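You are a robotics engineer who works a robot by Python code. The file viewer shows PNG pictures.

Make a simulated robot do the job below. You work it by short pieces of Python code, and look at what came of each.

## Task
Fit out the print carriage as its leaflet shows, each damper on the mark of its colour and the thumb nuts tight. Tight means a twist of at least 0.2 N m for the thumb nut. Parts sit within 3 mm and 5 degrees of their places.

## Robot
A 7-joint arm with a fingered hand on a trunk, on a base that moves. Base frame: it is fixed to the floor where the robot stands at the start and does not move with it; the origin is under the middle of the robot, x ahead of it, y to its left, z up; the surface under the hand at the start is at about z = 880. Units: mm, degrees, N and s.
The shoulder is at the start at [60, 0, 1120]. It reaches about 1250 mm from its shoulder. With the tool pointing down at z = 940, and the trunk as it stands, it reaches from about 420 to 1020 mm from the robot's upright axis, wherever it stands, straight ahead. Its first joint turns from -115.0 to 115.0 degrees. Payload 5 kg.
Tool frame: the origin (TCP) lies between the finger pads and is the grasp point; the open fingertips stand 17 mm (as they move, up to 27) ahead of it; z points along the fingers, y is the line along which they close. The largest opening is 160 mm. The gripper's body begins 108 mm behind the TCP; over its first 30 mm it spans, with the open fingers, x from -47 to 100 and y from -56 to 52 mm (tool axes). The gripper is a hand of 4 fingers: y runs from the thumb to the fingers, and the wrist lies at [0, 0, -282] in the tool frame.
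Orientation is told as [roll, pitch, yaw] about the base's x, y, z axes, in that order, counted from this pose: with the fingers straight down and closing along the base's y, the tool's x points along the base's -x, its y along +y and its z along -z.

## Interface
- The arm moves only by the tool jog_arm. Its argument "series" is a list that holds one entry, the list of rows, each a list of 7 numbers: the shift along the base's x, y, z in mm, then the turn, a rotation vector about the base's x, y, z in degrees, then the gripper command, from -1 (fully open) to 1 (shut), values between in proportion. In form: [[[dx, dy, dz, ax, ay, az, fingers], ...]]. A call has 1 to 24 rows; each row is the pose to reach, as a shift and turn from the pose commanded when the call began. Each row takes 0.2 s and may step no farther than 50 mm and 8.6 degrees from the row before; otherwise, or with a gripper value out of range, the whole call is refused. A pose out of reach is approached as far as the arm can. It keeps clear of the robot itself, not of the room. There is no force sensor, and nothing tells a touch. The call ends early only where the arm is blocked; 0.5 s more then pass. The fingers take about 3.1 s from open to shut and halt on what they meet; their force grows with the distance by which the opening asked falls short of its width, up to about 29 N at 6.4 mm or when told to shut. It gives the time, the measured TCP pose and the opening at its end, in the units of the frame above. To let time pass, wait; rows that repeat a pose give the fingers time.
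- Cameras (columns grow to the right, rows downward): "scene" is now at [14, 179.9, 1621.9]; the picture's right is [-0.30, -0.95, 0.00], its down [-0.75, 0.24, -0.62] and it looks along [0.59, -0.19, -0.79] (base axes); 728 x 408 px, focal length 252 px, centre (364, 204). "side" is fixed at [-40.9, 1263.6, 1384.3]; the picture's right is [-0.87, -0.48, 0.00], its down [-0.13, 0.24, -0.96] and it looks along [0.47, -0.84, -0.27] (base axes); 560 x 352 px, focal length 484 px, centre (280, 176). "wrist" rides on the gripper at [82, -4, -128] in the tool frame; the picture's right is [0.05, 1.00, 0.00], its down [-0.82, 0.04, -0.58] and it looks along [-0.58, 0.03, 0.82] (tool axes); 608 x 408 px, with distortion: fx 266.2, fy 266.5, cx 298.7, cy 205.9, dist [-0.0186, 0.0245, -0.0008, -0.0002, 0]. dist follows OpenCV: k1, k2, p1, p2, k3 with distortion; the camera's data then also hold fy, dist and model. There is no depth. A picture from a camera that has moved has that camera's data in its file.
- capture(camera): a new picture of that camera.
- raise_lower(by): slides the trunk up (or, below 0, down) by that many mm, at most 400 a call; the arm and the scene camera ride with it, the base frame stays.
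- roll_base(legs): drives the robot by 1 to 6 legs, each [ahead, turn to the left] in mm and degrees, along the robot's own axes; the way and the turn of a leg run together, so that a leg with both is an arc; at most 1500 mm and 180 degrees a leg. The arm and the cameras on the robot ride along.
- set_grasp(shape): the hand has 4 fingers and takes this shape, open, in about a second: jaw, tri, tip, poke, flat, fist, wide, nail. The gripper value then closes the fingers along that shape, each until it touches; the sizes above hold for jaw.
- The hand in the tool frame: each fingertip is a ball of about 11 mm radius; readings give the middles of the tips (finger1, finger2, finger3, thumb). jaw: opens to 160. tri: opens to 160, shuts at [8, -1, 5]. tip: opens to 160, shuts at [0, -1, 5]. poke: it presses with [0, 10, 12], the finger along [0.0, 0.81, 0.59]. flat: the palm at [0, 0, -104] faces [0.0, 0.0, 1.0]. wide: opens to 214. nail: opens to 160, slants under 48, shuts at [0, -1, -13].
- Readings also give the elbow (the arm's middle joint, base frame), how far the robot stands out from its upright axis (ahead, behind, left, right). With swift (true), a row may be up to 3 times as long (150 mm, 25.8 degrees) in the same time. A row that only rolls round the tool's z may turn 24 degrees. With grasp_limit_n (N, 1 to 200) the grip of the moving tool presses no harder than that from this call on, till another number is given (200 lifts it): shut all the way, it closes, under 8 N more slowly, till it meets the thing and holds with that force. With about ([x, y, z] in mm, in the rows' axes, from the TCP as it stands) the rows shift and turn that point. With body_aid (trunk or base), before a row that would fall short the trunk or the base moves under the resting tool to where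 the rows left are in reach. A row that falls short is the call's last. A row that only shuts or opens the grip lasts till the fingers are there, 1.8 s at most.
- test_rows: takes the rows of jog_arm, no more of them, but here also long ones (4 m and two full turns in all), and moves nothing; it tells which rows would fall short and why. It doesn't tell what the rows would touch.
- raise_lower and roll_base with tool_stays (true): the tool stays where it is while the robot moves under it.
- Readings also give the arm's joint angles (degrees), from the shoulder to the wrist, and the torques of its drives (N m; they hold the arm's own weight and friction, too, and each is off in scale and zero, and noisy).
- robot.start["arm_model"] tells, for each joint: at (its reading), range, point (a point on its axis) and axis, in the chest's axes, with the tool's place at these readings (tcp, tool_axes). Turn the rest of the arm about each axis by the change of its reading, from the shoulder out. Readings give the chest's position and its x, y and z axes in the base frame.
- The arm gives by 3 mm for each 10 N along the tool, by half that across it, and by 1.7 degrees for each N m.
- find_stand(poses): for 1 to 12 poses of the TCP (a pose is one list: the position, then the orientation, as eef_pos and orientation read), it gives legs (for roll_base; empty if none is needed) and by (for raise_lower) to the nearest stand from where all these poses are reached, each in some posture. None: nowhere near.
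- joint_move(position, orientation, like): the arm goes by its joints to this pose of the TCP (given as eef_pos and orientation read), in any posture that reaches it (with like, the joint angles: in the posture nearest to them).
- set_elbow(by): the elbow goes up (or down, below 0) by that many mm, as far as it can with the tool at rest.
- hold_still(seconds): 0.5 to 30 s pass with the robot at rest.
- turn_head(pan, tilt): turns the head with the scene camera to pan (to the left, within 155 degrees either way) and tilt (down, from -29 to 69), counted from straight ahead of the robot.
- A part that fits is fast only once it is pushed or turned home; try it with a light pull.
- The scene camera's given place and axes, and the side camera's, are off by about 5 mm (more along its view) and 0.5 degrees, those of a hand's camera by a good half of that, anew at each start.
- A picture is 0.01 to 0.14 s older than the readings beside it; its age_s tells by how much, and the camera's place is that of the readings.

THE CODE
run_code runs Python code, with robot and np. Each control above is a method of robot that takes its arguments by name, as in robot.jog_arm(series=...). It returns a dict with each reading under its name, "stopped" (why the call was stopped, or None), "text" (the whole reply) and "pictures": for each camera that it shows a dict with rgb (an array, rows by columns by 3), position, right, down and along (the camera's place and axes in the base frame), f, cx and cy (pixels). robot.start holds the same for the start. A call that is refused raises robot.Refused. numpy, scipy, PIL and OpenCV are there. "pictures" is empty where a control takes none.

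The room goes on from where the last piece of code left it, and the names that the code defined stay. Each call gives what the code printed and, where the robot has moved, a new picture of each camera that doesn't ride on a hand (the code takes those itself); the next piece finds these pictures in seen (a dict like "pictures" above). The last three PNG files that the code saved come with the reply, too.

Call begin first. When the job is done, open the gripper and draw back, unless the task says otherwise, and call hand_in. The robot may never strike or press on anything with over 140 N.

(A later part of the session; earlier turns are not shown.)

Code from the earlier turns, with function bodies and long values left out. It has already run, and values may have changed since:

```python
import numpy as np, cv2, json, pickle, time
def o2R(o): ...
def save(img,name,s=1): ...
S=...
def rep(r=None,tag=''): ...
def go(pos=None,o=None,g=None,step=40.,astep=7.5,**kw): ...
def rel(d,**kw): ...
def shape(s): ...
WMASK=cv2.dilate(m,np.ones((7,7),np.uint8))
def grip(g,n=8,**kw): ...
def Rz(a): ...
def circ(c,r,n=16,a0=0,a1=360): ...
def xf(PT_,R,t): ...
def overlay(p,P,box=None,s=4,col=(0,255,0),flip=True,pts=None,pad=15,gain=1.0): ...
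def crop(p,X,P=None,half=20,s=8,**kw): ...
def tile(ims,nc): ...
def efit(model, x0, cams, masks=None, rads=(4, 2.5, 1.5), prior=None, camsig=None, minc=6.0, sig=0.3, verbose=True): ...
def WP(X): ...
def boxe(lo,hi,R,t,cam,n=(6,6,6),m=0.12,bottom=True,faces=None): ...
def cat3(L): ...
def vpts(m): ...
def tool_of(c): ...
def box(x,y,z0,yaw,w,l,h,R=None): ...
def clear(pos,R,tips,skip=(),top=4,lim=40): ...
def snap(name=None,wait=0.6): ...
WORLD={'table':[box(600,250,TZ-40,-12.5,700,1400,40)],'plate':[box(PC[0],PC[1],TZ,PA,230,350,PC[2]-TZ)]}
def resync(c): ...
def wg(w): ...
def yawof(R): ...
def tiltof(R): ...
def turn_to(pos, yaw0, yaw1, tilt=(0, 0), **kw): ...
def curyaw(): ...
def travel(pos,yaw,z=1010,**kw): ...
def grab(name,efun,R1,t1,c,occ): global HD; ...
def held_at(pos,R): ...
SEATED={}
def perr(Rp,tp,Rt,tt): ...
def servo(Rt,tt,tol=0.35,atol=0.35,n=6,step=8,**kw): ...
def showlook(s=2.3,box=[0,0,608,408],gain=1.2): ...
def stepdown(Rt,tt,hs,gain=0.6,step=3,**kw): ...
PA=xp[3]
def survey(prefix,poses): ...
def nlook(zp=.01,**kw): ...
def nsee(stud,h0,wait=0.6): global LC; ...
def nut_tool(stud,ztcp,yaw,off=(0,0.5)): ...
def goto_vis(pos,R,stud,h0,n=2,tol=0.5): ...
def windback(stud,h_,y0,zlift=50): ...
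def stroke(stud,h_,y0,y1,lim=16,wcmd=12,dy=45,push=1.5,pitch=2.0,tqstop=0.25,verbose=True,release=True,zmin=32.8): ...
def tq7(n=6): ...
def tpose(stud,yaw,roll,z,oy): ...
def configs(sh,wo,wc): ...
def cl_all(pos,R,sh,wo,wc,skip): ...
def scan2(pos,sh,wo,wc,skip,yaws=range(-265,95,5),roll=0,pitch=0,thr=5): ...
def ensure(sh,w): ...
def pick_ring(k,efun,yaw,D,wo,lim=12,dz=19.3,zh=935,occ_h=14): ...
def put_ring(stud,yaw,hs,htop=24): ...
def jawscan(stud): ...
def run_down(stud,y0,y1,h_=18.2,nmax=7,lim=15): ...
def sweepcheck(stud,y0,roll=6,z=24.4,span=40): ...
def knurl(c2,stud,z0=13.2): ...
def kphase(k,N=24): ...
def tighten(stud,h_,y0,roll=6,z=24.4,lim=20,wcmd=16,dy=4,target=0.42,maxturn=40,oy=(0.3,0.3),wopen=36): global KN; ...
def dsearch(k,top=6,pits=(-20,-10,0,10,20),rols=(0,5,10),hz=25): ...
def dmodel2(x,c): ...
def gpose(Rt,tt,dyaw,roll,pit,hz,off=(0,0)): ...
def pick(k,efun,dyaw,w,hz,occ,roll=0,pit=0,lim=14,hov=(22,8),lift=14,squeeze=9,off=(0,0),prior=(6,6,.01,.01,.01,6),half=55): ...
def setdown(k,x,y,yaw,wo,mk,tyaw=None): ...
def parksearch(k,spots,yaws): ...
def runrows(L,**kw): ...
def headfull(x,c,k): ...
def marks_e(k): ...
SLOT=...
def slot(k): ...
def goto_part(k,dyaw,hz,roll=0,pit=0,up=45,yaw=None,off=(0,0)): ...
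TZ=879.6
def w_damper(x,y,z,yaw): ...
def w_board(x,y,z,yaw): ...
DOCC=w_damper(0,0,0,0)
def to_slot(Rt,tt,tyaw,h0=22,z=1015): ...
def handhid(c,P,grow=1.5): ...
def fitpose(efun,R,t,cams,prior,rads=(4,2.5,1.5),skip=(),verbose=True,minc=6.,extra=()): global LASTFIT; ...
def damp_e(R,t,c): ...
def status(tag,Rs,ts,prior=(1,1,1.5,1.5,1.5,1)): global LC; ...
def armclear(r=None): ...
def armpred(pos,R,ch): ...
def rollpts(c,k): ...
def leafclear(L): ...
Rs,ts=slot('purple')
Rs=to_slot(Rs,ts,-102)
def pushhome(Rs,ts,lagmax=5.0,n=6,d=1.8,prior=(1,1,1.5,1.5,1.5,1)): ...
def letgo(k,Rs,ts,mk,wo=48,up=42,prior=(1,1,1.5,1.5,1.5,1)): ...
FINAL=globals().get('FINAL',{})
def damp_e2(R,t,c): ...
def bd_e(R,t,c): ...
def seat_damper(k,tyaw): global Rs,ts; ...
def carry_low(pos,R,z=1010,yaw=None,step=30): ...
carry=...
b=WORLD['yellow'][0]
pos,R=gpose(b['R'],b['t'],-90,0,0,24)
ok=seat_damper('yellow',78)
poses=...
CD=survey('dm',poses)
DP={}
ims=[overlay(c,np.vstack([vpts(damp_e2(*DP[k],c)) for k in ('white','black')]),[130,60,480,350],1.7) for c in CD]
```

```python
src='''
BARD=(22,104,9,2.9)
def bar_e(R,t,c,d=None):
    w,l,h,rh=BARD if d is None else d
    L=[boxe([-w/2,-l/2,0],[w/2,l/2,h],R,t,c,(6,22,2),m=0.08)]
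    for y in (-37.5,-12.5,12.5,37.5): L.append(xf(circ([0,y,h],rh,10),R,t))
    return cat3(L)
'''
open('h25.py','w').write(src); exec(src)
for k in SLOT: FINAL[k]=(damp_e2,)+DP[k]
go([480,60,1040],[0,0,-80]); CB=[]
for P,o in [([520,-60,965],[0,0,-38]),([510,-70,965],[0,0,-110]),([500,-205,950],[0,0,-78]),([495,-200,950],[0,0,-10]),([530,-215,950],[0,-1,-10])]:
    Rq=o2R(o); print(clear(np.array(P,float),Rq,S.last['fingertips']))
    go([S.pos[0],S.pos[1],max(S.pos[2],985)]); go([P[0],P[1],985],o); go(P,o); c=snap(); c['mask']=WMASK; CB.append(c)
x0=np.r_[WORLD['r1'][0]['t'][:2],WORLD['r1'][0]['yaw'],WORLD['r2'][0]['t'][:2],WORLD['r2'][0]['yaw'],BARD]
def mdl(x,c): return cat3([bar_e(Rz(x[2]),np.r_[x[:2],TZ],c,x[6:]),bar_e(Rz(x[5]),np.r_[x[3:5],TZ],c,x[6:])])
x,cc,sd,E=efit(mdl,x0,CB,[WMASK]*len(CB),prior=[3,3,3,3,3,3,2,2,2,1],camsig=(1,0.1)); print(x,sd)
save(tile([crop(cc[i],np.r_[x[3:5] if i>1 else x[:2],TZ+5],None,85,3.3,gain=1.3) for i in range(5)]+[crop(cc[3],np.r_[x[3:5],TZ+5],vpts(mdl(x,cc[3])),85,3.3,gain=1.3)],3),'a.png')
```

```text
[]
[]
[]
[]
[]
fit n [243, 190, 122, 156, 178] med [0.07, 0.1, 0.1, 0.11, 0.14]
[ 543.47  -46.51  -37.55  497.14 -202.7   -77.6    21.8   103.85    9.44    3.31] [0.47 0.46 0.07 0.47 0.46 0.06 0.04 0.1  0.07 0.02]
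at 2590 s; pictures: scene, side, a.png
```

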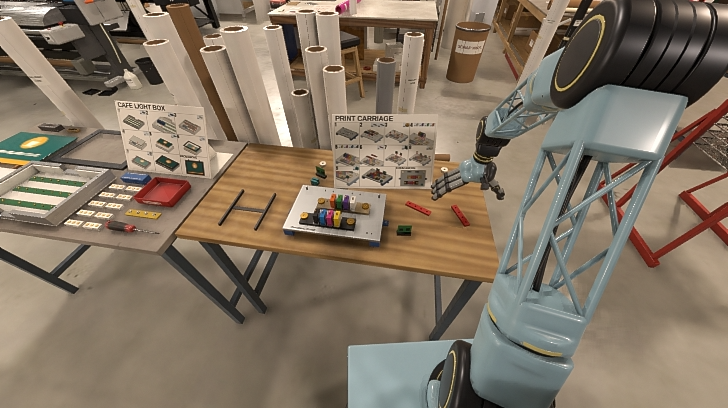

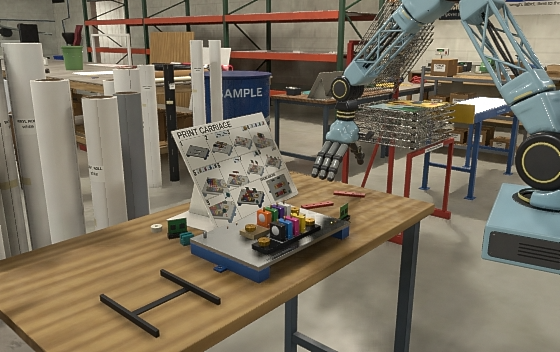

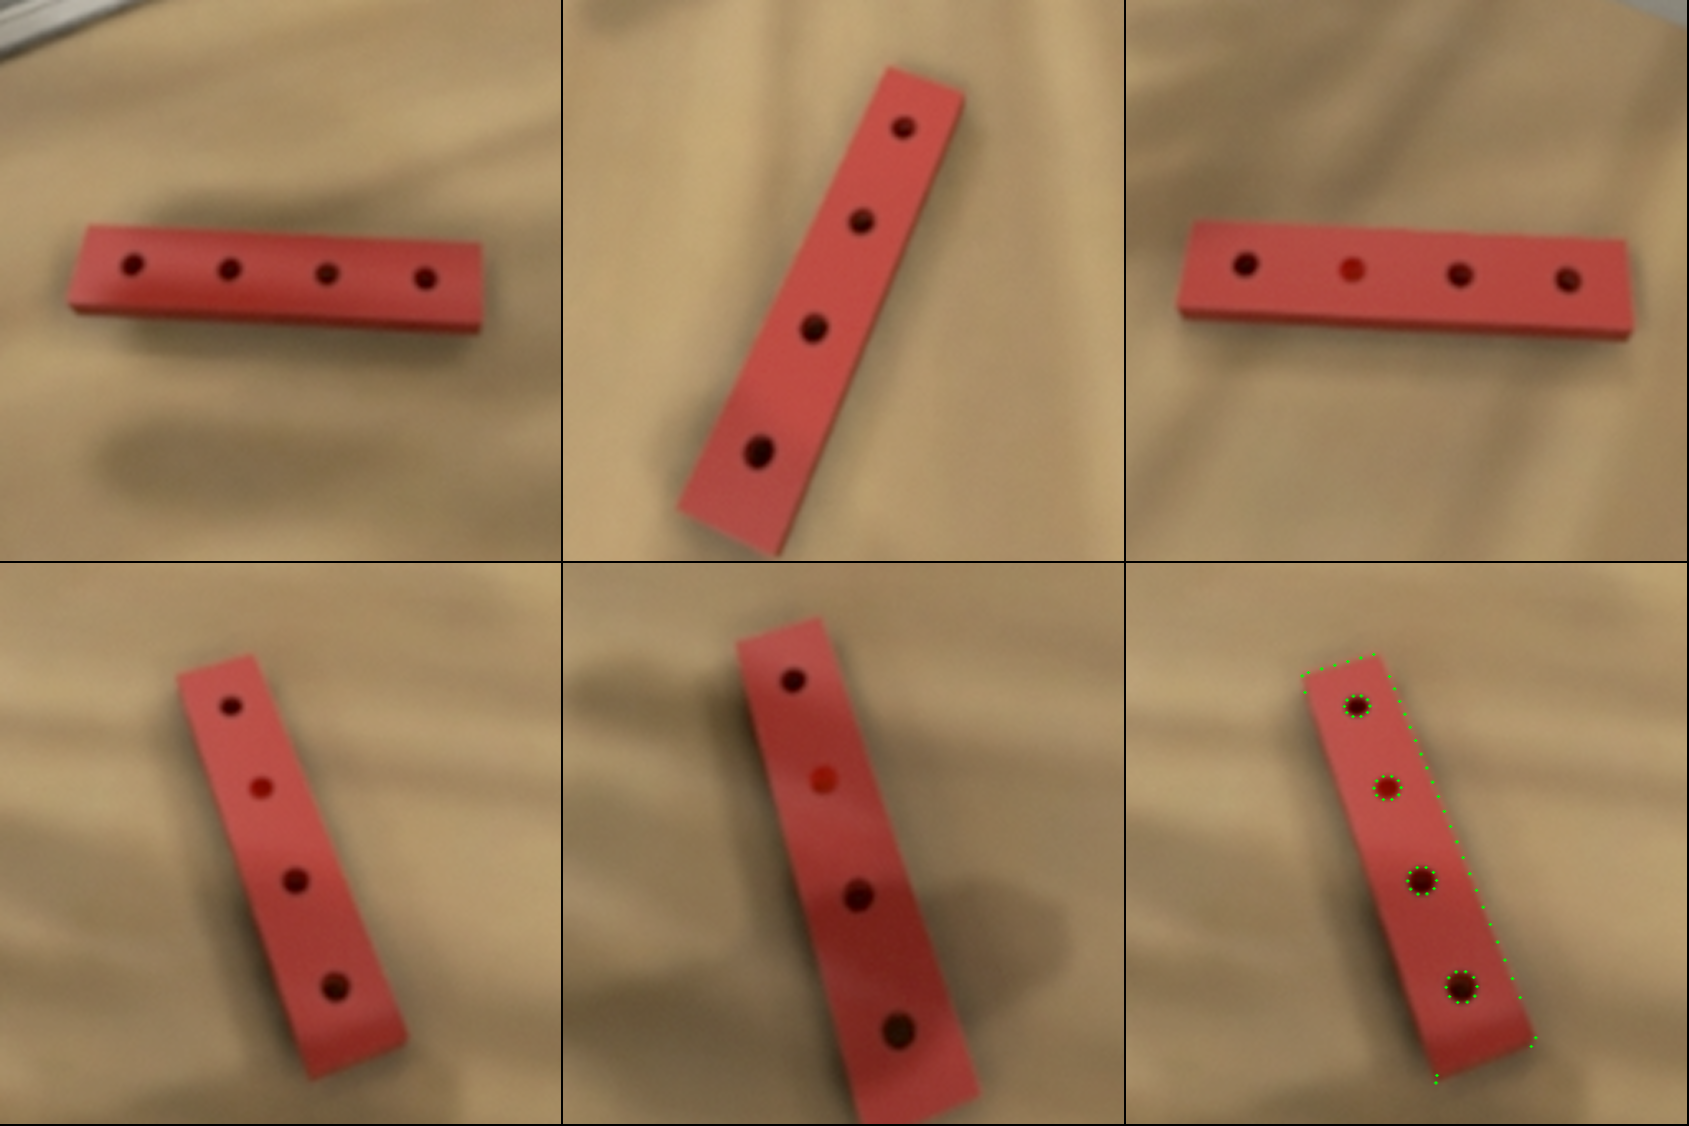

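```python
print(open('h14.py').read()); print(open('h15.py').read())
BARD=(21.8,103.85,9.44,3.31)
WORLD['r1']=[box(x[0],x[1],TZ,x[2],22,104,9.4)]; WORLD['r2']=[box(x[3],x[4],TZ,x[5],22,104,9.4)]
print(S.last['fingertips'])
save(tile([crop(CB[i],np.r_[x[3:5],TZ+9]+Rz(x[5])@[0,12.5,0],None,14,20,gain=1.0) for i in (2,3,4)]+[crop(CB[i],np.r_[x[3:5],TZ+9]+Rz(x[5])@[0,-12.5,0],None,14,20,gain=1.0) for i in (2,3,4)],3),'a.png')
```

```text
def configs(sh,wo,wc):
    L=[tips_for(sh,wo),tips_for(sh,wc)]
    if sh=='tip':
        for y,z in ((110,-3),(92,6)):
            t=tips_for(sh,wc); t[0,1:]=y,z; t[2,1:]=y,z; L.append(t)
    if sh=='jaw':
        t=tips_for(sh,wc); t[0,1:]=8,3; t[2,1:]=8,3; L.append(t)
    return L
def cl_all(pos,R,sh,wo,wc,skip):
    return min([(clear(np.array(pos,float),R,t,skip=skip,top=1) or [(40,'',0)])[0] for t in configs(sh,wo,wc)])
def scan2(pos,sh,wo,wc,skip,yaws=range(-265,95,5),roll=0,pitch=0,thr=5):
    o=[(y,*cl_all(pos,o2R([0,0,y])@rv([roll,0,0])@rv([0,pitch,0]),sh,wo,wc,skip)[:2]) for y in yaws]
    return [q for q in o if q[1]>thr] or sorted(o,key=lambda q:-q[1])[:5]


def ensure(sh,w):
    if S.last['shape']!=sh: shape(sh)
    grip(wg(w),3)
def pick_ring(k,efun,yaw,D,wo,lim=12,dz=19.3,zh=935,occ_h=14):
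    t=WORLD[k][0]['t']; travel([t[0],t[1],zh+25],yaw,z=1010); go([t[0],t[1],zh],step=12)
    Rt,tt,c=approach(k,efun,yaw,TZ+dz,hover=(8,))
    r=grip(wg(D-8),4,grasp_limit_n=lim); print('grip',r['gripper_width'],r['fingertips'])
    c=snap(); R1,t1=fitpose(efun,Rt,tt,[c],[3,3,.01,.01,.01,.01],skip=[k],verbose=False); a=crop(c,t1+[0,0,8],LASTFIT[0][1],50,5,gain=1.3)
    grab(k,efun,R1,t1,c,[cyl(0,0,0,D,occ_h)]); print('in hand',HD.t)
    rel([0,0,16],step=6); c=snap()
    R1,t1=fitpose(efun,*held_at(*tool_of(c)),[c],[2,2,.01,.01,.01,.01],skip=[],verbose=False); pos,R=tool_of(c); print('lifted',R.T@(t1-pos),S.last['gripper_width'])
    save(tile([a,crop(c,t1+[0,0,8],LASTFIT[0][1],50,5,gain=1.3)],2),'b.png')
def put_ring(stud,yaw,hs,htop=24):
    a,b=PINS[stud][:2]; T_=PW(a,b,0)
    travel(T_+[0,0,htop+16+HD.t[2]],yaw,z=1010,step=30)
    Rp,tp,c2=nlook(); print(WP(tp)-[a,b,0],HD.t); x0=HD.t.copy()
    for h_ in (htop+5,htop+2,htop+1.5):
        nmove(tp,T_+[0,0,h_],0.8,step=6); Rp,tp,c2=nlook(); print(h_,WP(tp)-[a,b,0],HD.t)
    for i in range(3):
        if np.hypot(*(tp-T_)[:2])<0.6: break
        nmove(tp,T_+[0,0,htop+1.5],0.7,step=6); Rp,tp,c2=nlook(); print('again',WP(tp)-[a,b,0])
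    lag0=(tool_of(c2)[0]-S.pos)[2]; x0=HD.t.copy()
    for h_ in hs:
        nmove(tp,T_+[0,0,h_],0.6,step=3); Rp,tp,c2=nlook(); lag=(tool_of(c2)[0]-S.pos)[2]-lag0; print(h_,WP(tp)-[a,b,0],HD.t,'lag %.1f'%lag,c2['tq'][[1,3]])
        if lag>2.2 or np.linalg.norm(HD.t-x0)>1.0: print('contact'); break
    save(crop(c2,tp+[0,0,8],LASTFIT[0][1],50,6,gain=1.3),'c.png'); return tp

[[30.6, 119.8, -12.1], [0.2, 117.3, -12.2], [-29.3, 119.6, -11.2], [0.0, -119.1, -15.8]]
at 2590 s; pictures: a.png
```

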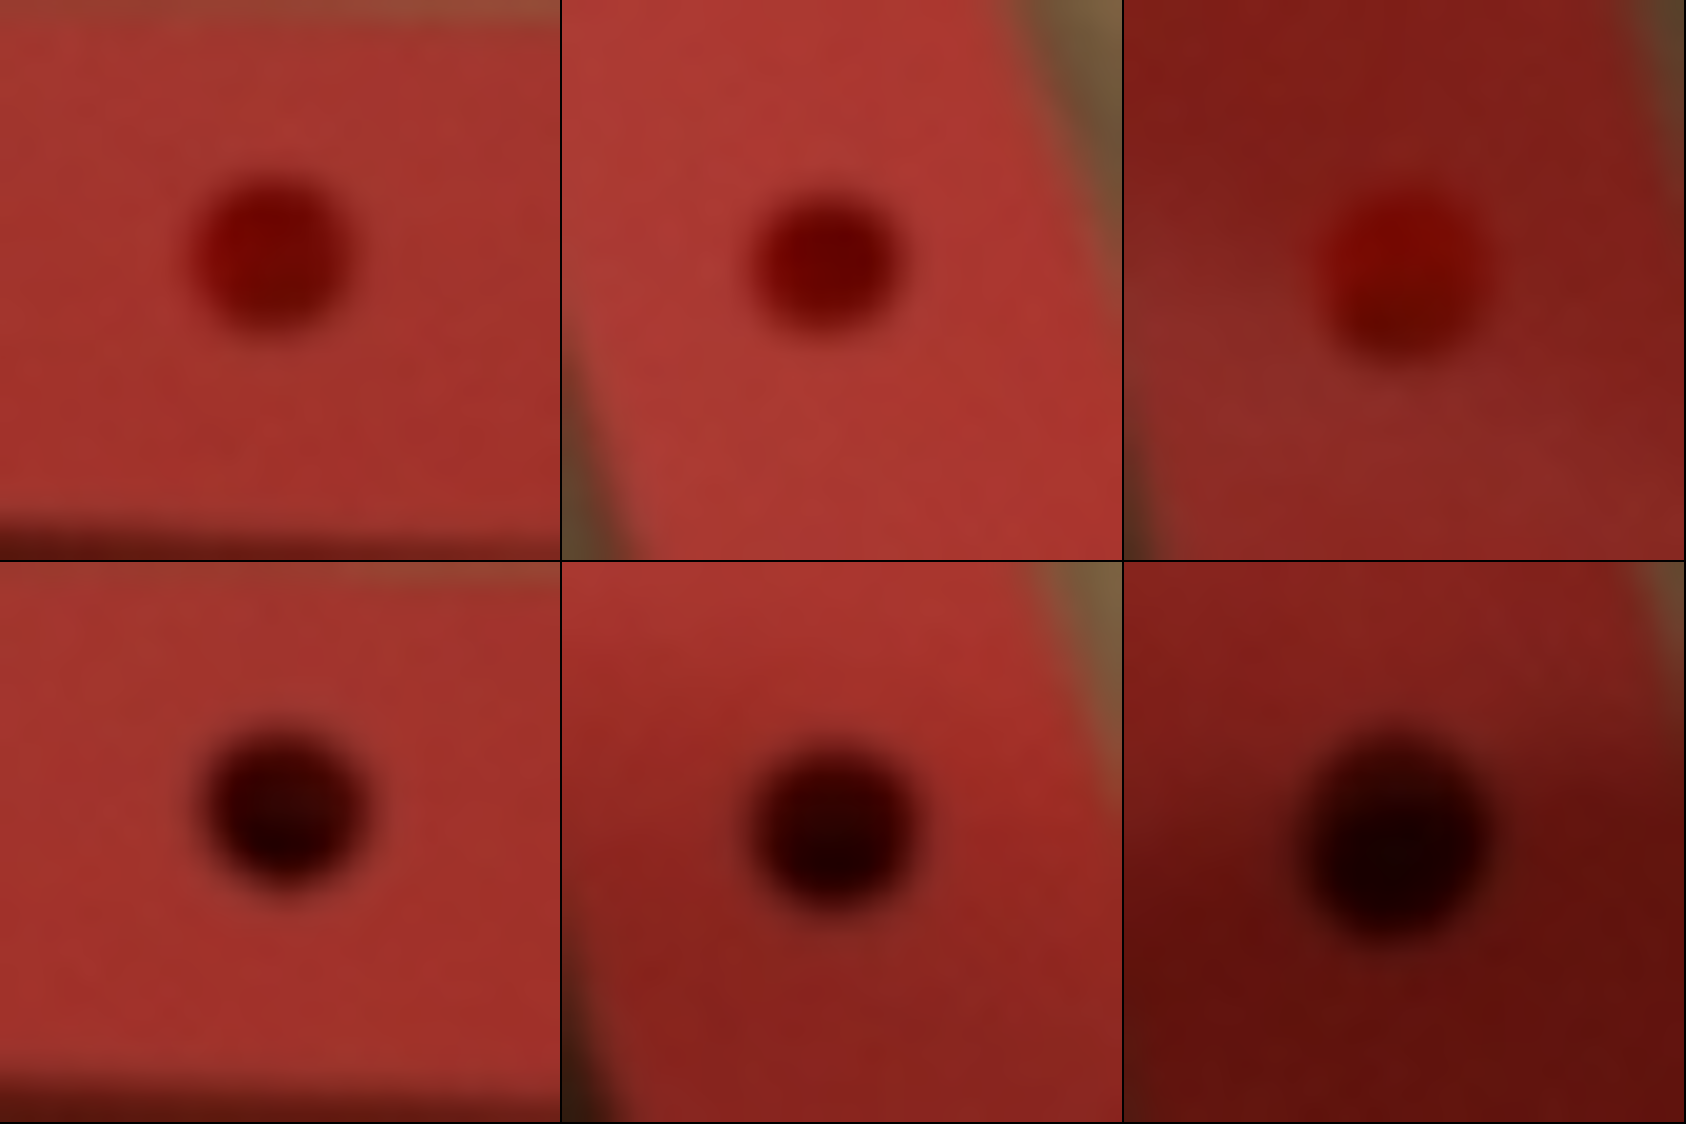

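```python
go([530,-100,1000],[0,0,-10]); shape('nail'); r=grip(wg(34),6,grasp_limit_n=6); print(r['fingertips'],r['gripper_width'])
c=snap(); a=c['rgb'][::-1,::-1][100:300,150:460].copy()
r=grip(wg(22),4); print(r['fingertips'],r['gripper_width']); c=snap(); b_=c['rgb'][::-1,::-1][100:300,150:460].copy()
r=grip(wg(34),4)
g=lambda im:(255*(im/255.)**(1/1.6)).astype(np.uint8)
save(g(np.vstack([a,b_])),'a.png',4)
for k in ('r1','r2'):
    b=WORLD[k][0]
    for dy in (90,-90):
        y=(b['yaw']+dy+265)%360-265; R=o2R([0,0,y]); print(k,y,clear(b['t']+[0,0,1],R,r['fingertips'],skip=[k,'table']))
```

```text
[[30.3, 125.2, -15.2], [0.0, 27.1, -10.6], [-29.7, 125.4, -15.2], [0.3, -29.8, -13.1]] 34.0
[[30.0, 124.7, -15.4], [-0.8, 20.5, -12.0], [-30.5, 122.0, -13.5], [-0.2, -24.7, -14.4]] 22.2
r1 52.4507394312343 [(-10.9, 'bd1', 0)]
r1 -127.5492605687657 [(-16.2, 'leaflet', 0)]
r2 12.399452694593094 [(-4.9, 'r1', 2)]
r2 -167.6005473054069 []
at 2601 s; pictures: scene, side, a.png
```

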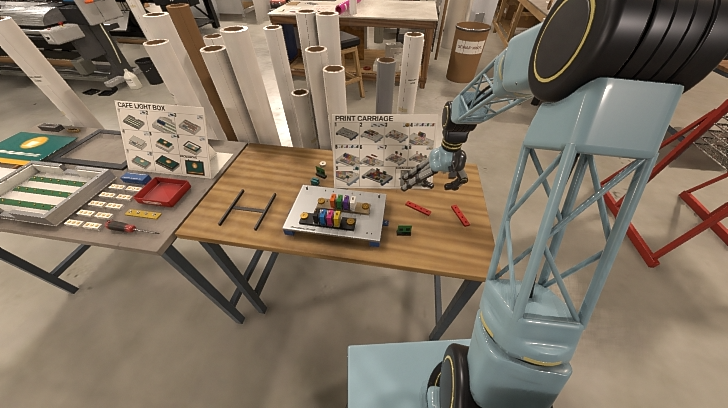

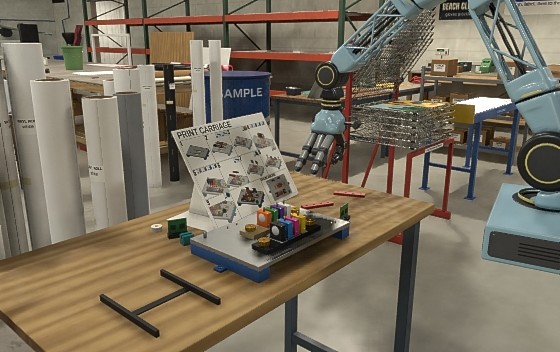

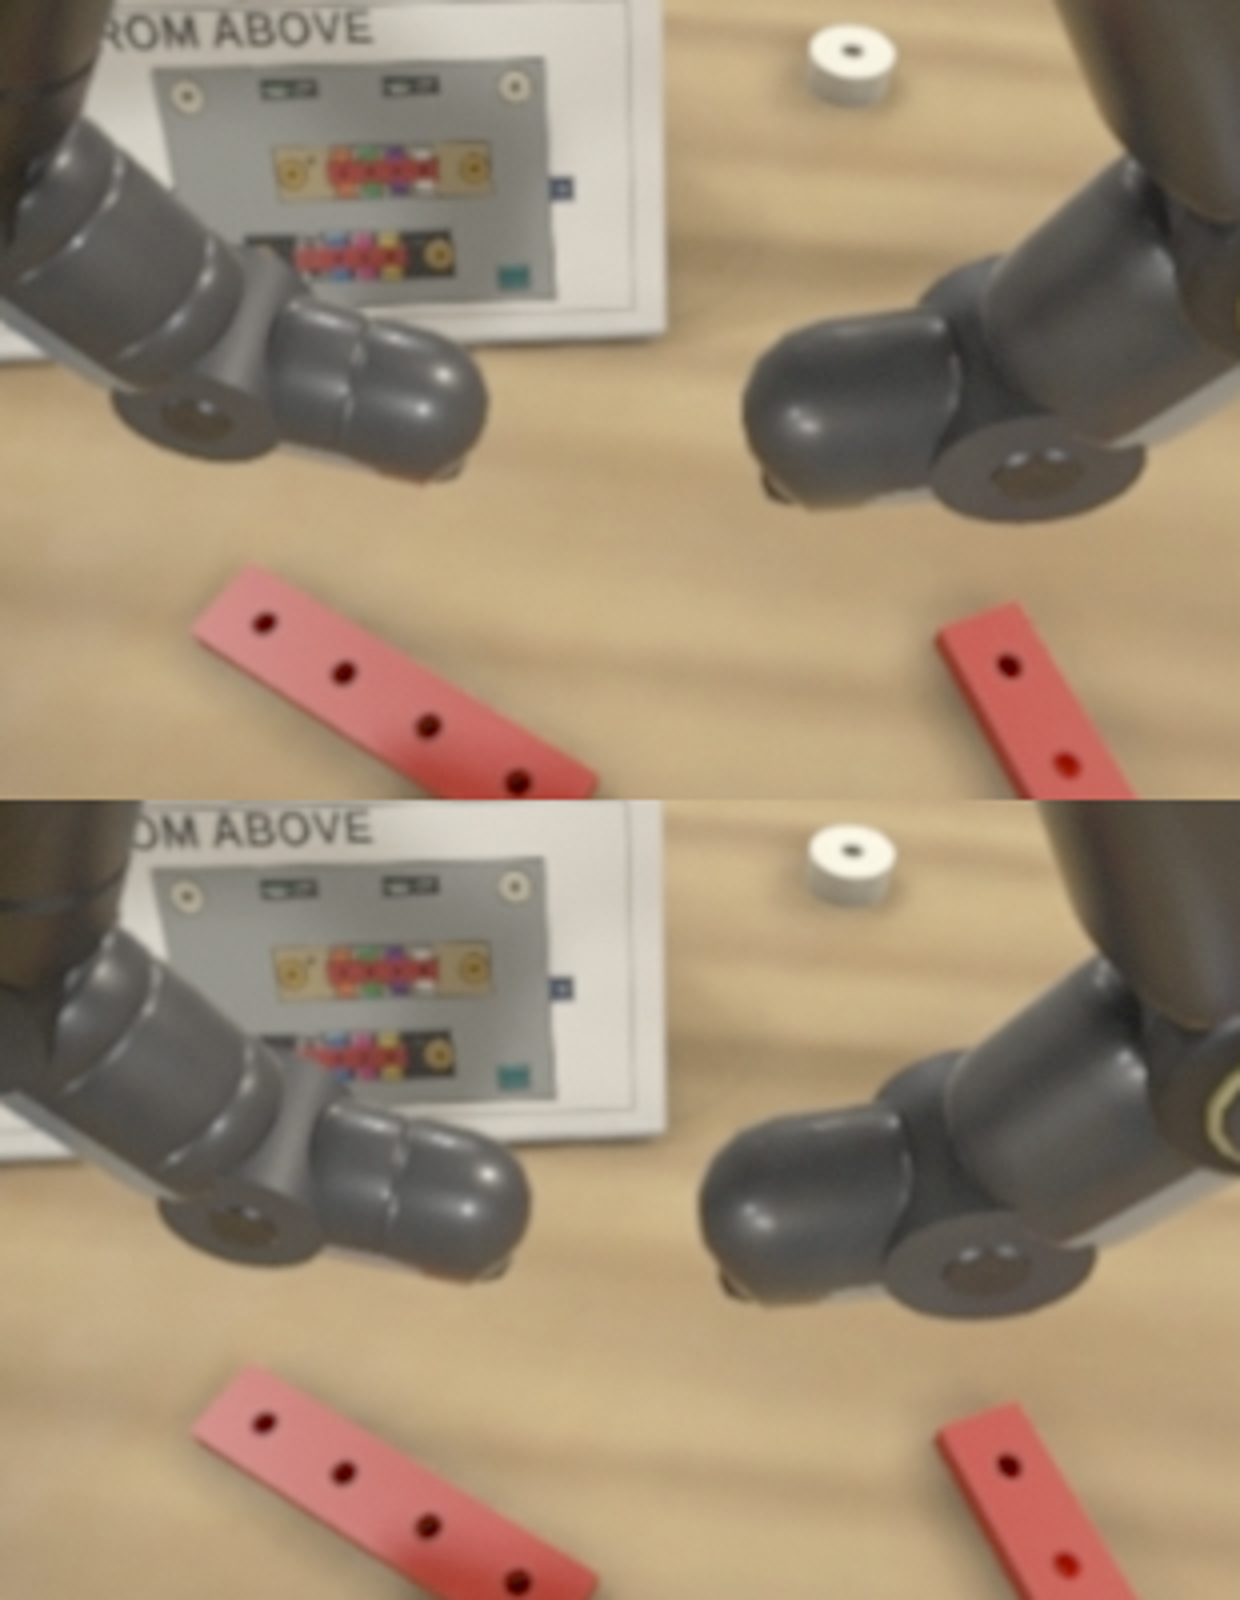

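```python
src='''
def bar_down(k,dyaw,yaw,wo=31,zs=(9,5,3.5,2.5,1.5,0.5,-0.5,-1.5),lagstop=1.3):
    b=WORLD[k][0]; Rt,tt=b['R'].copy(),b['t'].copy(); ensure('nail',wo)
    def gp(z):
        R=o2R([0,0,yawof(Rt)+dyaw]); return tt+[0,0,z]-R@[0,-0.3,0],R
    pos,R=gp(45); carry(pos,R,z=max(990,S.pos[2]),yaw=yaw)
    for z in (22,14):
        c=snap(); resync(c); Rt,tt=fitpose(bar_e,Rt,tt,[c],(5,5,.01,.01,.01,4),skip=[k],verbose=False); go(*gp(z),step=7)
    for i in range(3):
        c=snap(); Rt,tt=fitpose(bar_e,Rt,tt,[c],(3,3,.01,.01,.01,3),rads=(3,2,1.5),skip=[k],verbose=False); p,Rm=tool_of(c); pos,R=gp(14); e=Rm.T@(p-pos); print(' err',e,'bar',tt,round(yawof(Rt),1))
        if abs(e[0])<0.9 and abs(e[1])<0.7 or i==2: break
        go(S.pos+0.8*(pos-p)*[1,1,0],step=4)
    off=(p-S.pos)[2]; lag0=None
    for z in zs:
        go([S.pos[0],S.pos[1],TZ+z-off],step=4); c=snap(); p,Rm=tool_of(c); R1,t1=fitpose(bar_e,Rt,tt,[c],(3,3,3,.01,.01,3),rads=(3,2,1.5),skip=[k],verbose=False)
        lag=p[2]-S.pos[2]-off; print(' z',z,'tool %.2f'%(p[2]-TZ),'lag %.2f'%lag,'bar in tool',Rm.T@(t1-p),'tq',c['tq'][[1,3]],S.last['fingertips'][1],S.last['fingertips'][3])
        if lag>lagstop: break
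    save(crop(c,tt+[0,0,8],LASTFIT[0][1],110,4,gain=1.4),'a.png'); return Rt,tt
'''
open('h26.py','w').write(src); exec(src)
go([500,-200,1000]); Rb,tb=bar_down('r2',-90,-167.6); rep()
```

```text
err [-1.43  0.1   0.7 ] bar [ 496.96 -202.68  879.6 ] -77.6
 err [0.25 0.52 0.42] bar [ 497.94 -202.65  879.6 ] -77.6
 z 9 tool 9.90 lag 0.90 bar in tool [-1.06 -0.9   9.25] tq [-34.05 -11.19] [-0.1, 26.1, -12.3] [-0.5, -27.6, -14.8]
 z 5 tool 4.55 lag -0.45 bar in tool [-1.2  -0.9   5.11] tq [-34.11 -10.88] [-0.1, 26.1, -12.3] [-0.5, -27.6, -14.8]
 z 3.5 tool 3.83 lag 0.33 bar in tool [-0.56 -0.68  3.71] tq [-33.78 -10.83] [-0.1, 26.1, -12.3] [-0.5, -27.6, -14.8]
 z 2.5 tool 1.92 lag -0.58 bar in tool [-0.81  0.3   2.58] tq [-34.63 -10.49] [-0.1, 26.1, -12.3] [-0.5, -27.6, -14.8]
 z 1.5 tool 0.93 lag -0.57 bar in tool [-0.67 -0.66  1.5 ] tq [-34.2 -11. ] [-0.1, 26.1, -12.3] [-0.5, -27.6, -14.8]
 z 0.5 tool 0.08 lag -0.42 bar in tool [-0.72 -0.64  0.33] tq [-34.5  -10.94] [-0.1, 26.1, -12.3] [-0.5, -27.6, -14.8]
 z -0.5 tool -0.23 lag 0.27 bar in tool [-0.98 -0.27 -0.31] tq [-34.51 -10.48] [-0.1, 26.1, -12.3] [-0.5, -27.6, -14.8]
 z -1.5 tool -0.85 lag 0.65 bar in tool [-1.02 -0.34 -0.6 ] tq [-33.36 -10.28] [-0.1, 26.1, -12.3] [-0.5, -27.6, -14.8]
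 t 2623.6 pos [497.9, -203.0, 878.7] ori [0.2, -0.1, -167.5] w 31.3 stop None q [0.9, 35.7, -23.1, 111.3, 21.8, 37.3, 39.6]
at 2624 s; pictures: scene, side, a.png
```

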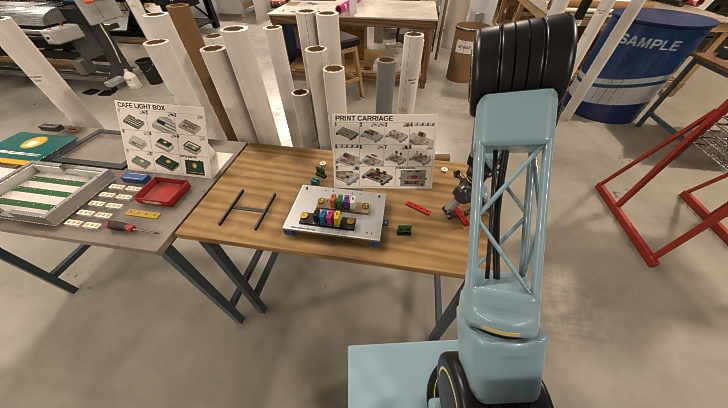

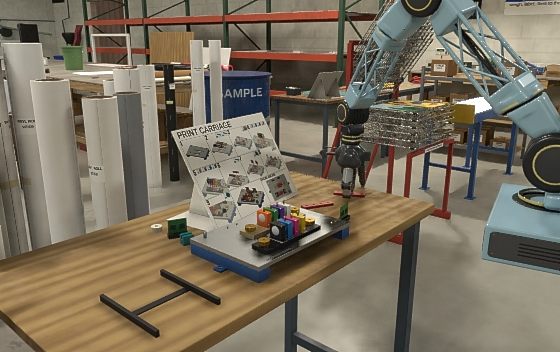

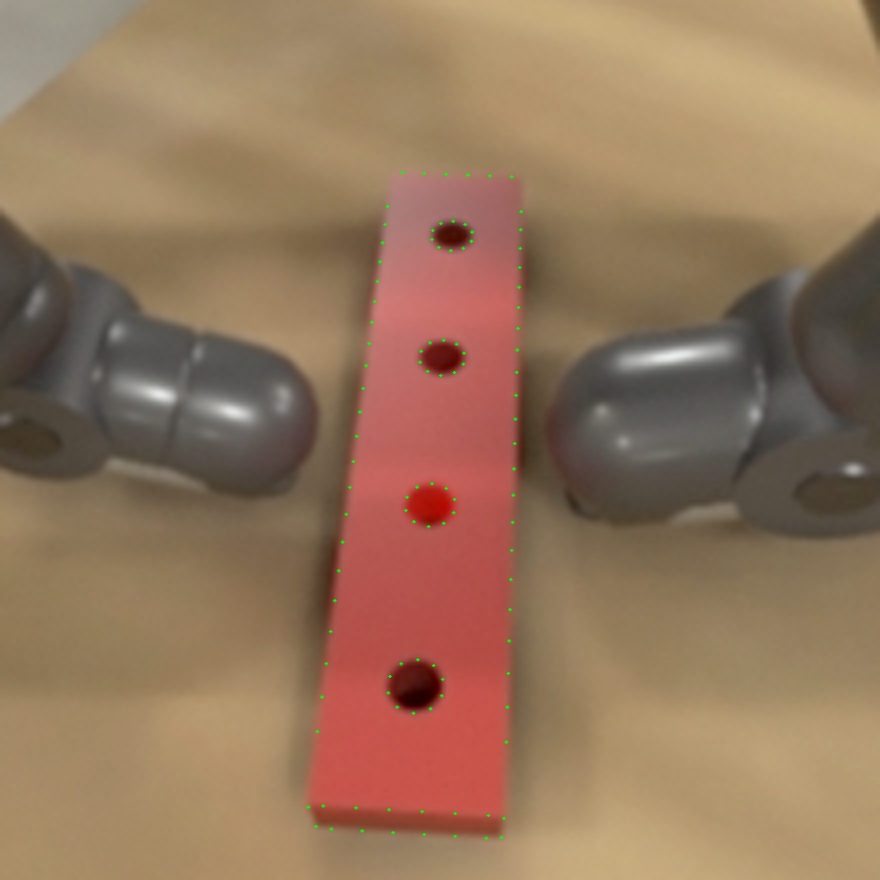

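```python
for i in range(3):
    rel([0,0,-1],step=2); c=snap(); p,Rm=tool_of(c); print('tool %.2f'%(p[2]-TZ),'cmd %.2f'%(S.pos[2]-TZ),c['tq'][[1,3]],S.last['fingertips'])
    if p[2]-S.pos[2]>2.0: break
r=grip(wg(14),5,grasp_limit_n=6); print(r['gripper_width'],r['fingertips'])
c=snap(); R1,t1=fitpose(bar_e,Rb,tb,[c],[3,3,1.5,3,3,3],skip=['r2'],verbose=False); a=crop(c,t1+[0,0,8],LASTFIT[0][1],110,4,gain=1.4)
BOCC=[box(0,0,0,0,22,104,9.4)]
grab('r2',bar_e,R1,t1,c,BOCC); print('in hand',HD.t,'tilt',tiltof(R1),'yaw',round(yawof(R1),1),t1)
rel([0,0,12],step=4); c=snap()
R1,t1=fitpose(bar_e,*held_at(*tool_of(c)),[c],[2,2,3,3,3,3],skip=[],verbose=False); grab('r2',bar_e,R1,t1,c,BOCC); print('lifted ',HD.t,'tilt',tiltof(R1),'yaw',round(yawof(R1),1),t1,S.last['gripper_width'],S.last['fingertips'])
save(tile([a,crop(c,t1+[0,0,8],LASTFIT[0][1],110,4,gain=1.4)],2),'b.png')
```

```text
tool -0.97 cmd -2.07 [-31.82  -9.34] [[30.2, 125.1, -14.9], [-0.1, 26.1, -12.3], [-30.3, 121.9, -12.7], [-0.5, -27.6, -14.8]]
tool -1.02 cmd -3.07 [-31.5   -9.75] [[30.2, 125.1, -14.9], [-0.1, 26.1, -12.3], [-30.3, 121.9, -12.7], [-0.5, -27.6, -14.8]]
18.1 [[29.8, 118.3, -10.4], [0.1, 17.3, -13.5], [-30.0, 114.7, -6.0], [-0.1, -23.1, -14.6]]
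in hand [-1.34 -1.33 -0.9 ] tilt [-2.57 -0.33] yaw -77.7 [ 497.75 -205.16  880.25]
lifted  [-1.31 -1.23 -0.79] tilt [-2.39 -0.64] yaw -77.7 [ 496.68 -203.5   890.85] 17.2 [[29.8, 99.6, 1.6], [0.1, 17.3, -11.6], [-29.4, 105.1, 0.3], [-0.4, -23.2, -14.1]]
at 2630 s; pictures: scene, side, b.png
```

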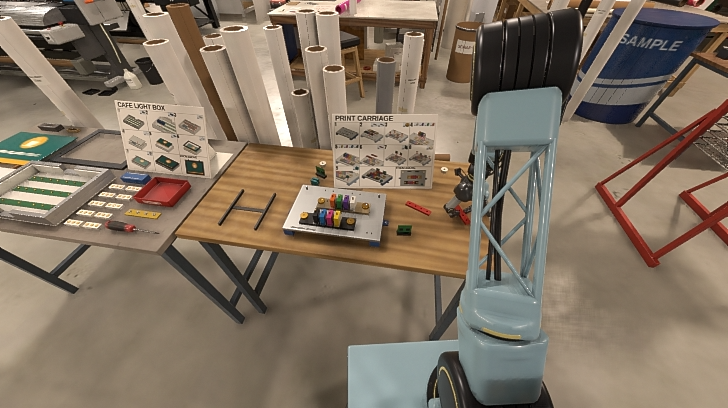

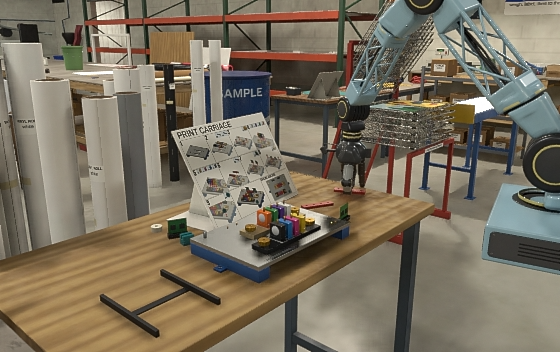

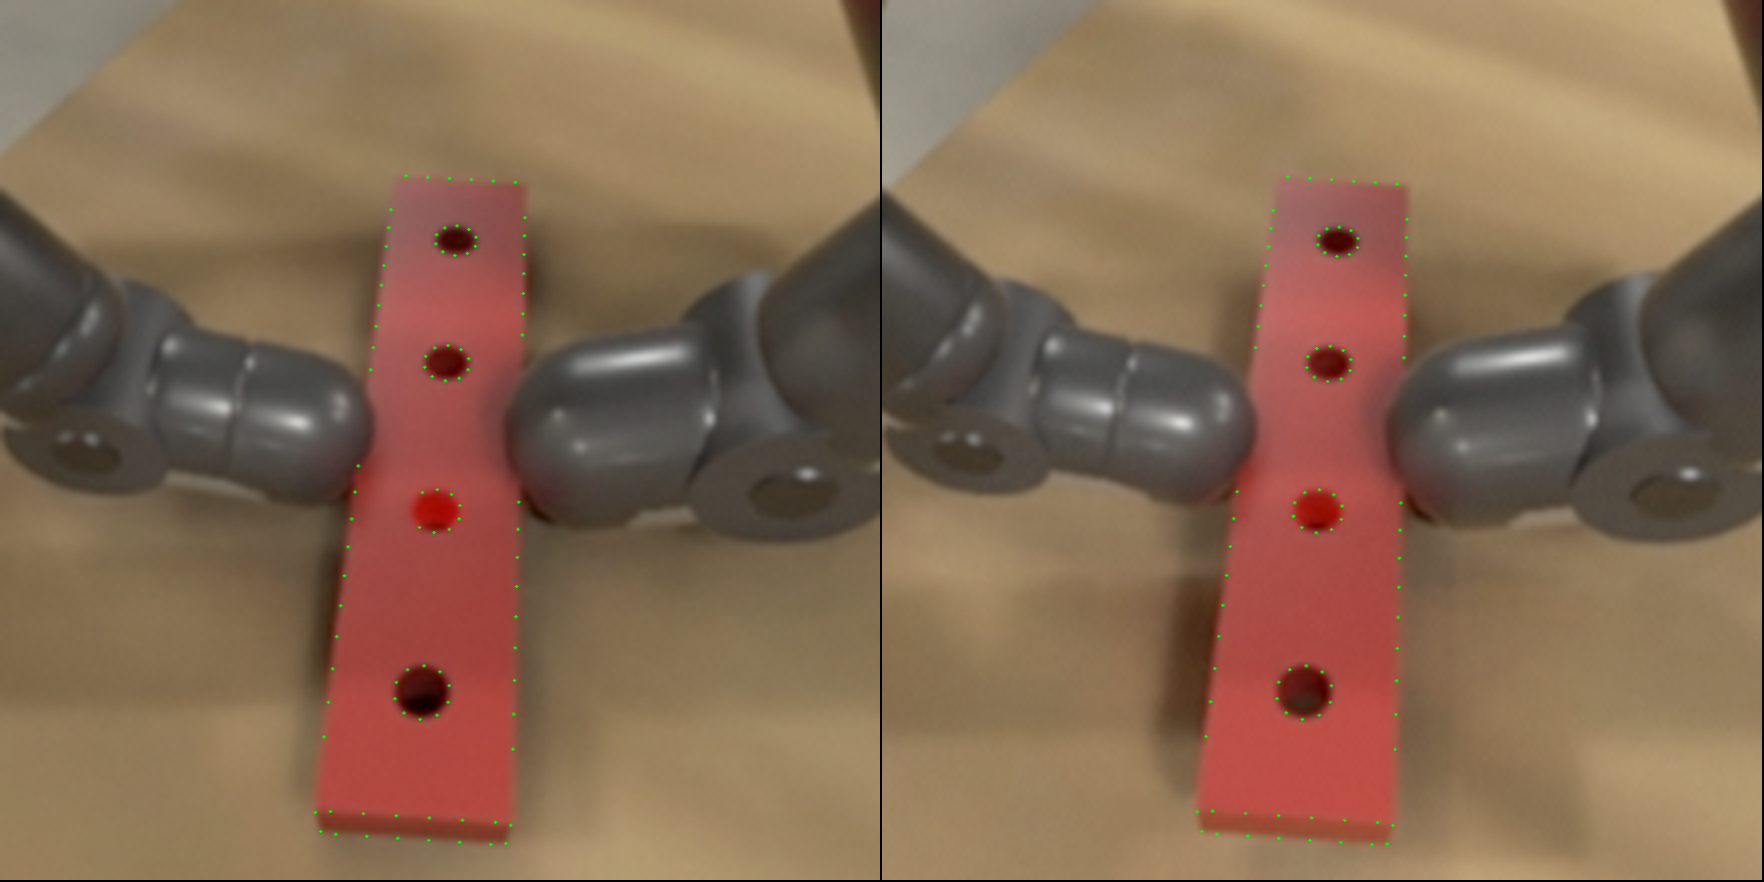

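```python
for k in SLOT: SEATED[k]=(damp_e2,)+DP[k]
def barseat(h_):
    ks=[k for k in SLOT if SLOT[k][0]==h_]; N=np.array([DP[k][1]+DP[k][0]@[0,0,45] for k in ks]); q=np.array([WP(n) for n in N]); sl=np.polyfit(q[:,1],q[:,0],1)[0]
    z=np.mean([DP[k][1][2] for k in ks])+37.85; return Rz(PA-np.degrees(sl)),np.r_[N.mean(0)[:2],z]
go([S.pos[0],S.pos[1],1000],step=8); go([490,-50,1030],step=20)
Rs,ts=barseat('tan'); print(WP(ts),yawof(Rs))
Rs=to_slot(Rs,ts,-102,h0=26,z=1030)
BPRI=(1.5,1.5,.7,1.,.5,1.)
Rp,tp,c2=servo(Rs,ts+[0,0,14.5],tol=0.45,atol=0.45,n=5,prior=BPRI); save(showlook(),'a.png'); rep()
save(crop(LC,ts+[0,0,14],LASTFIT[0][1],120,4,gain=1.3),'b.png')
```

```text
[ 16.52 -20.55  50.71] -12.366631239233568
seat clearance [(-0.5, 'green', 1), (0.6, 'purple', 1), (11.7, 'yellow', 3), (17.6, 'pink', 3)]
 servo err [-0.61  1.72 10.51] [ 0.3   0.03 -0.16] inhand [-1.19 -1.16 -0.79]
 servo err [ 0.14 -0.42 -0.06] [-0.27 -0.13 -0.13] inhand [-1.17 -1.16 -0.77]
 t 2640.6 pos [535.0, 248.5, 983.5] ori [-2.0, -0.4, -102.5] w 17.0 stop None q [-27.8, 30.6, -7.8, 99.7, 6.0, 51.9, 29.4]
at 2641 s; pictures: scene, side, a.png, b.png
```

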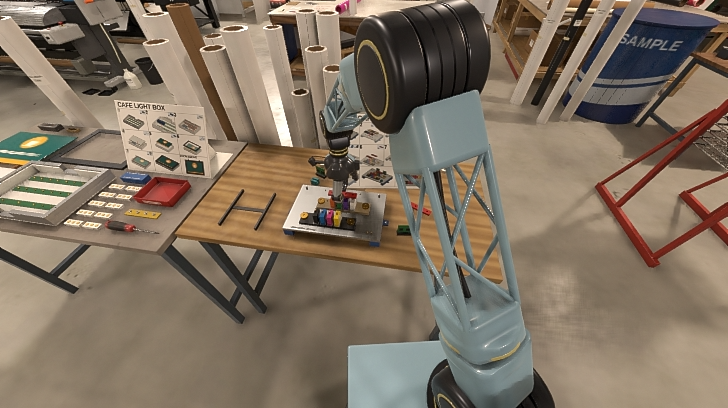

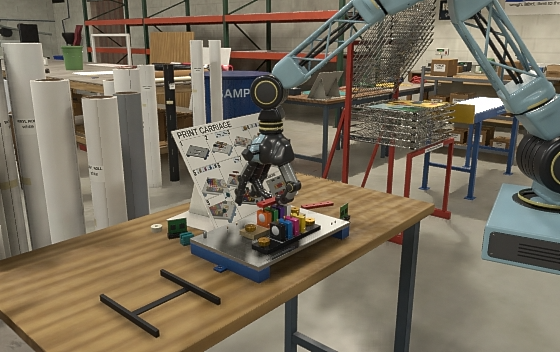

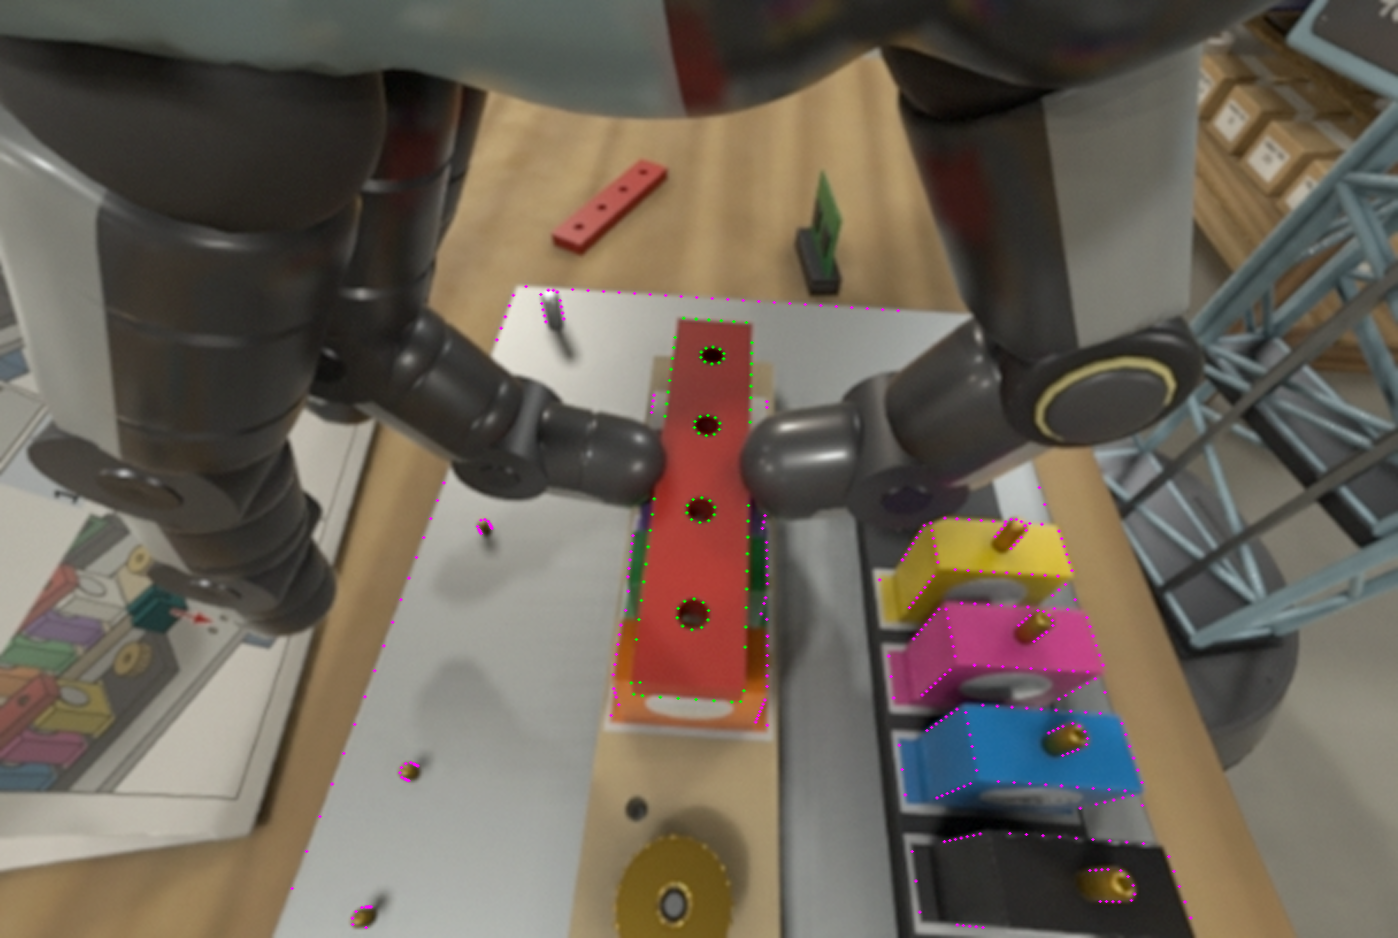

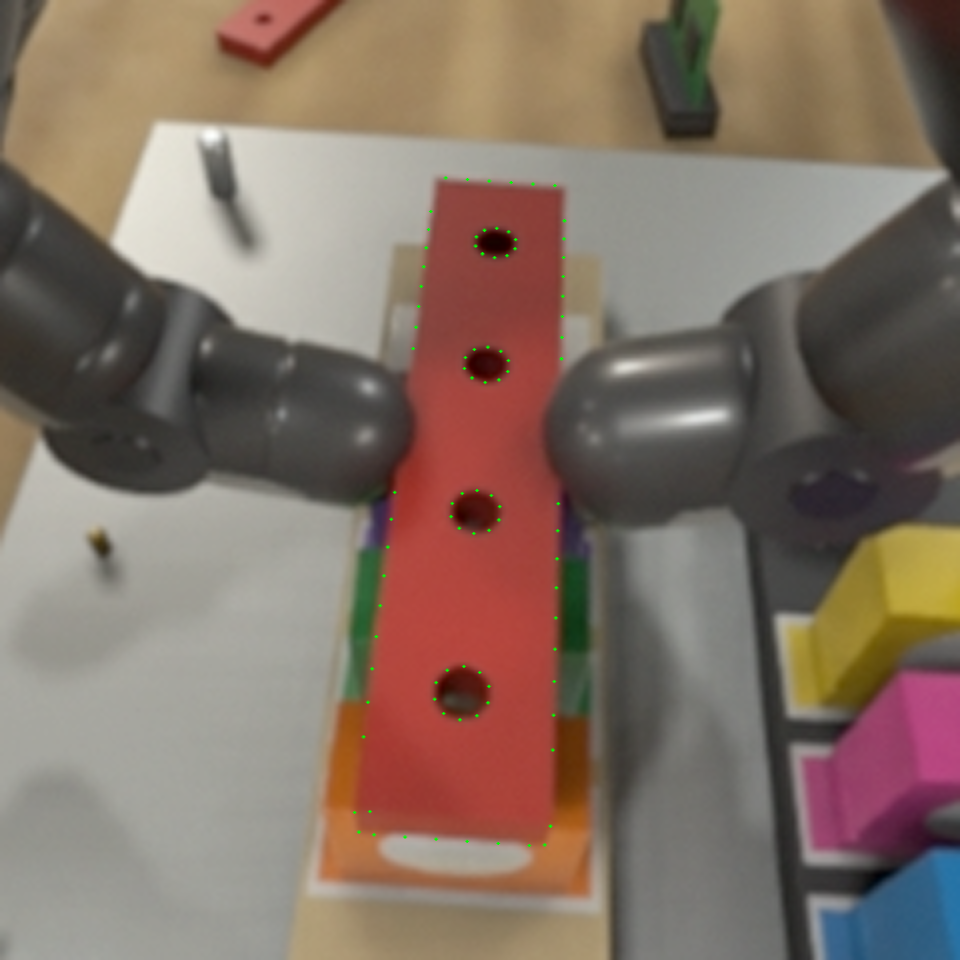

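```python
Rp,tp,c2=stepdown(Rs,ts,[12.8,11.8,10.5,9,7,5,3,1.5],prior=(1,1,.5,.6,.4,.7),gain=0.6)
save(crop(LC,ts+[0,0,10],LASTFIT[0][1],120,4,gain=1.3),'b.png')
```

```text
h 12.8 err [ 0.21 -0.16 12.59] [-0.29 -0.22 -0.14] slip 0.04 0.08 tool-cmd [-0.14  1.24 -1.21] tq [-35.87 -13.6   -0.28]
 h 11.8 err [ 0.42 -0.13 12.12] [-0.22  0.17 -0.11] slip 0.53 0.40 tool-cmd [-0.03  1.1  -0.4 ] tq [-35.96 -13.44  -0.23]
 h 10.5 err [ 0.44  0.05 10.15] [-0.3   0.52 -0.11] slip 0.14 0.35 tool-cmd [ 0.32  1.21 -0.64] tq [-36.12 -13.93  -0.17]
 h 9 err [-0.33 -0.25  9.03] [-0.3   0.77 -0.12] slip 0.27 0.27 tool-cmd [ 0.03  1.01 -0.57] tq [-35.81 -13.99  -0.23]
 h 7 err [-0.36  0.01  7.18] [-0.31  1.01 -0.13] slip 0.04 0.24 tool-cmd [-0.13  1.16 -0.39] tq [-36.36 -13.9   -0.2 ]
 h 5 err [-0.81 -0.62  4.75] [-0.29  1.12 -0.11] slip 0.08 0.15 tool-cmd [-0.87  0.68 -0.71] tq [-35.48 -14.05  -0.27]
 h 3 err [-0.34 -0.01  2.68] [-0.31  1.19 -0.14] slip 0.06 0.09 tool-cmd [-0.81  0.96 -0.99] tq [-35.75 -13.73  -0.22]
 h 1.5 err [-0.23  0.09  1.25] [-0.49  1.26 -0.16] slip 0.29 0.19 tool-cmd [-0.85  1.18 -0.97] tq [-36.11 -13.86  -0.3 ]
at 2650 s; pictures: scene, side, b.png
```

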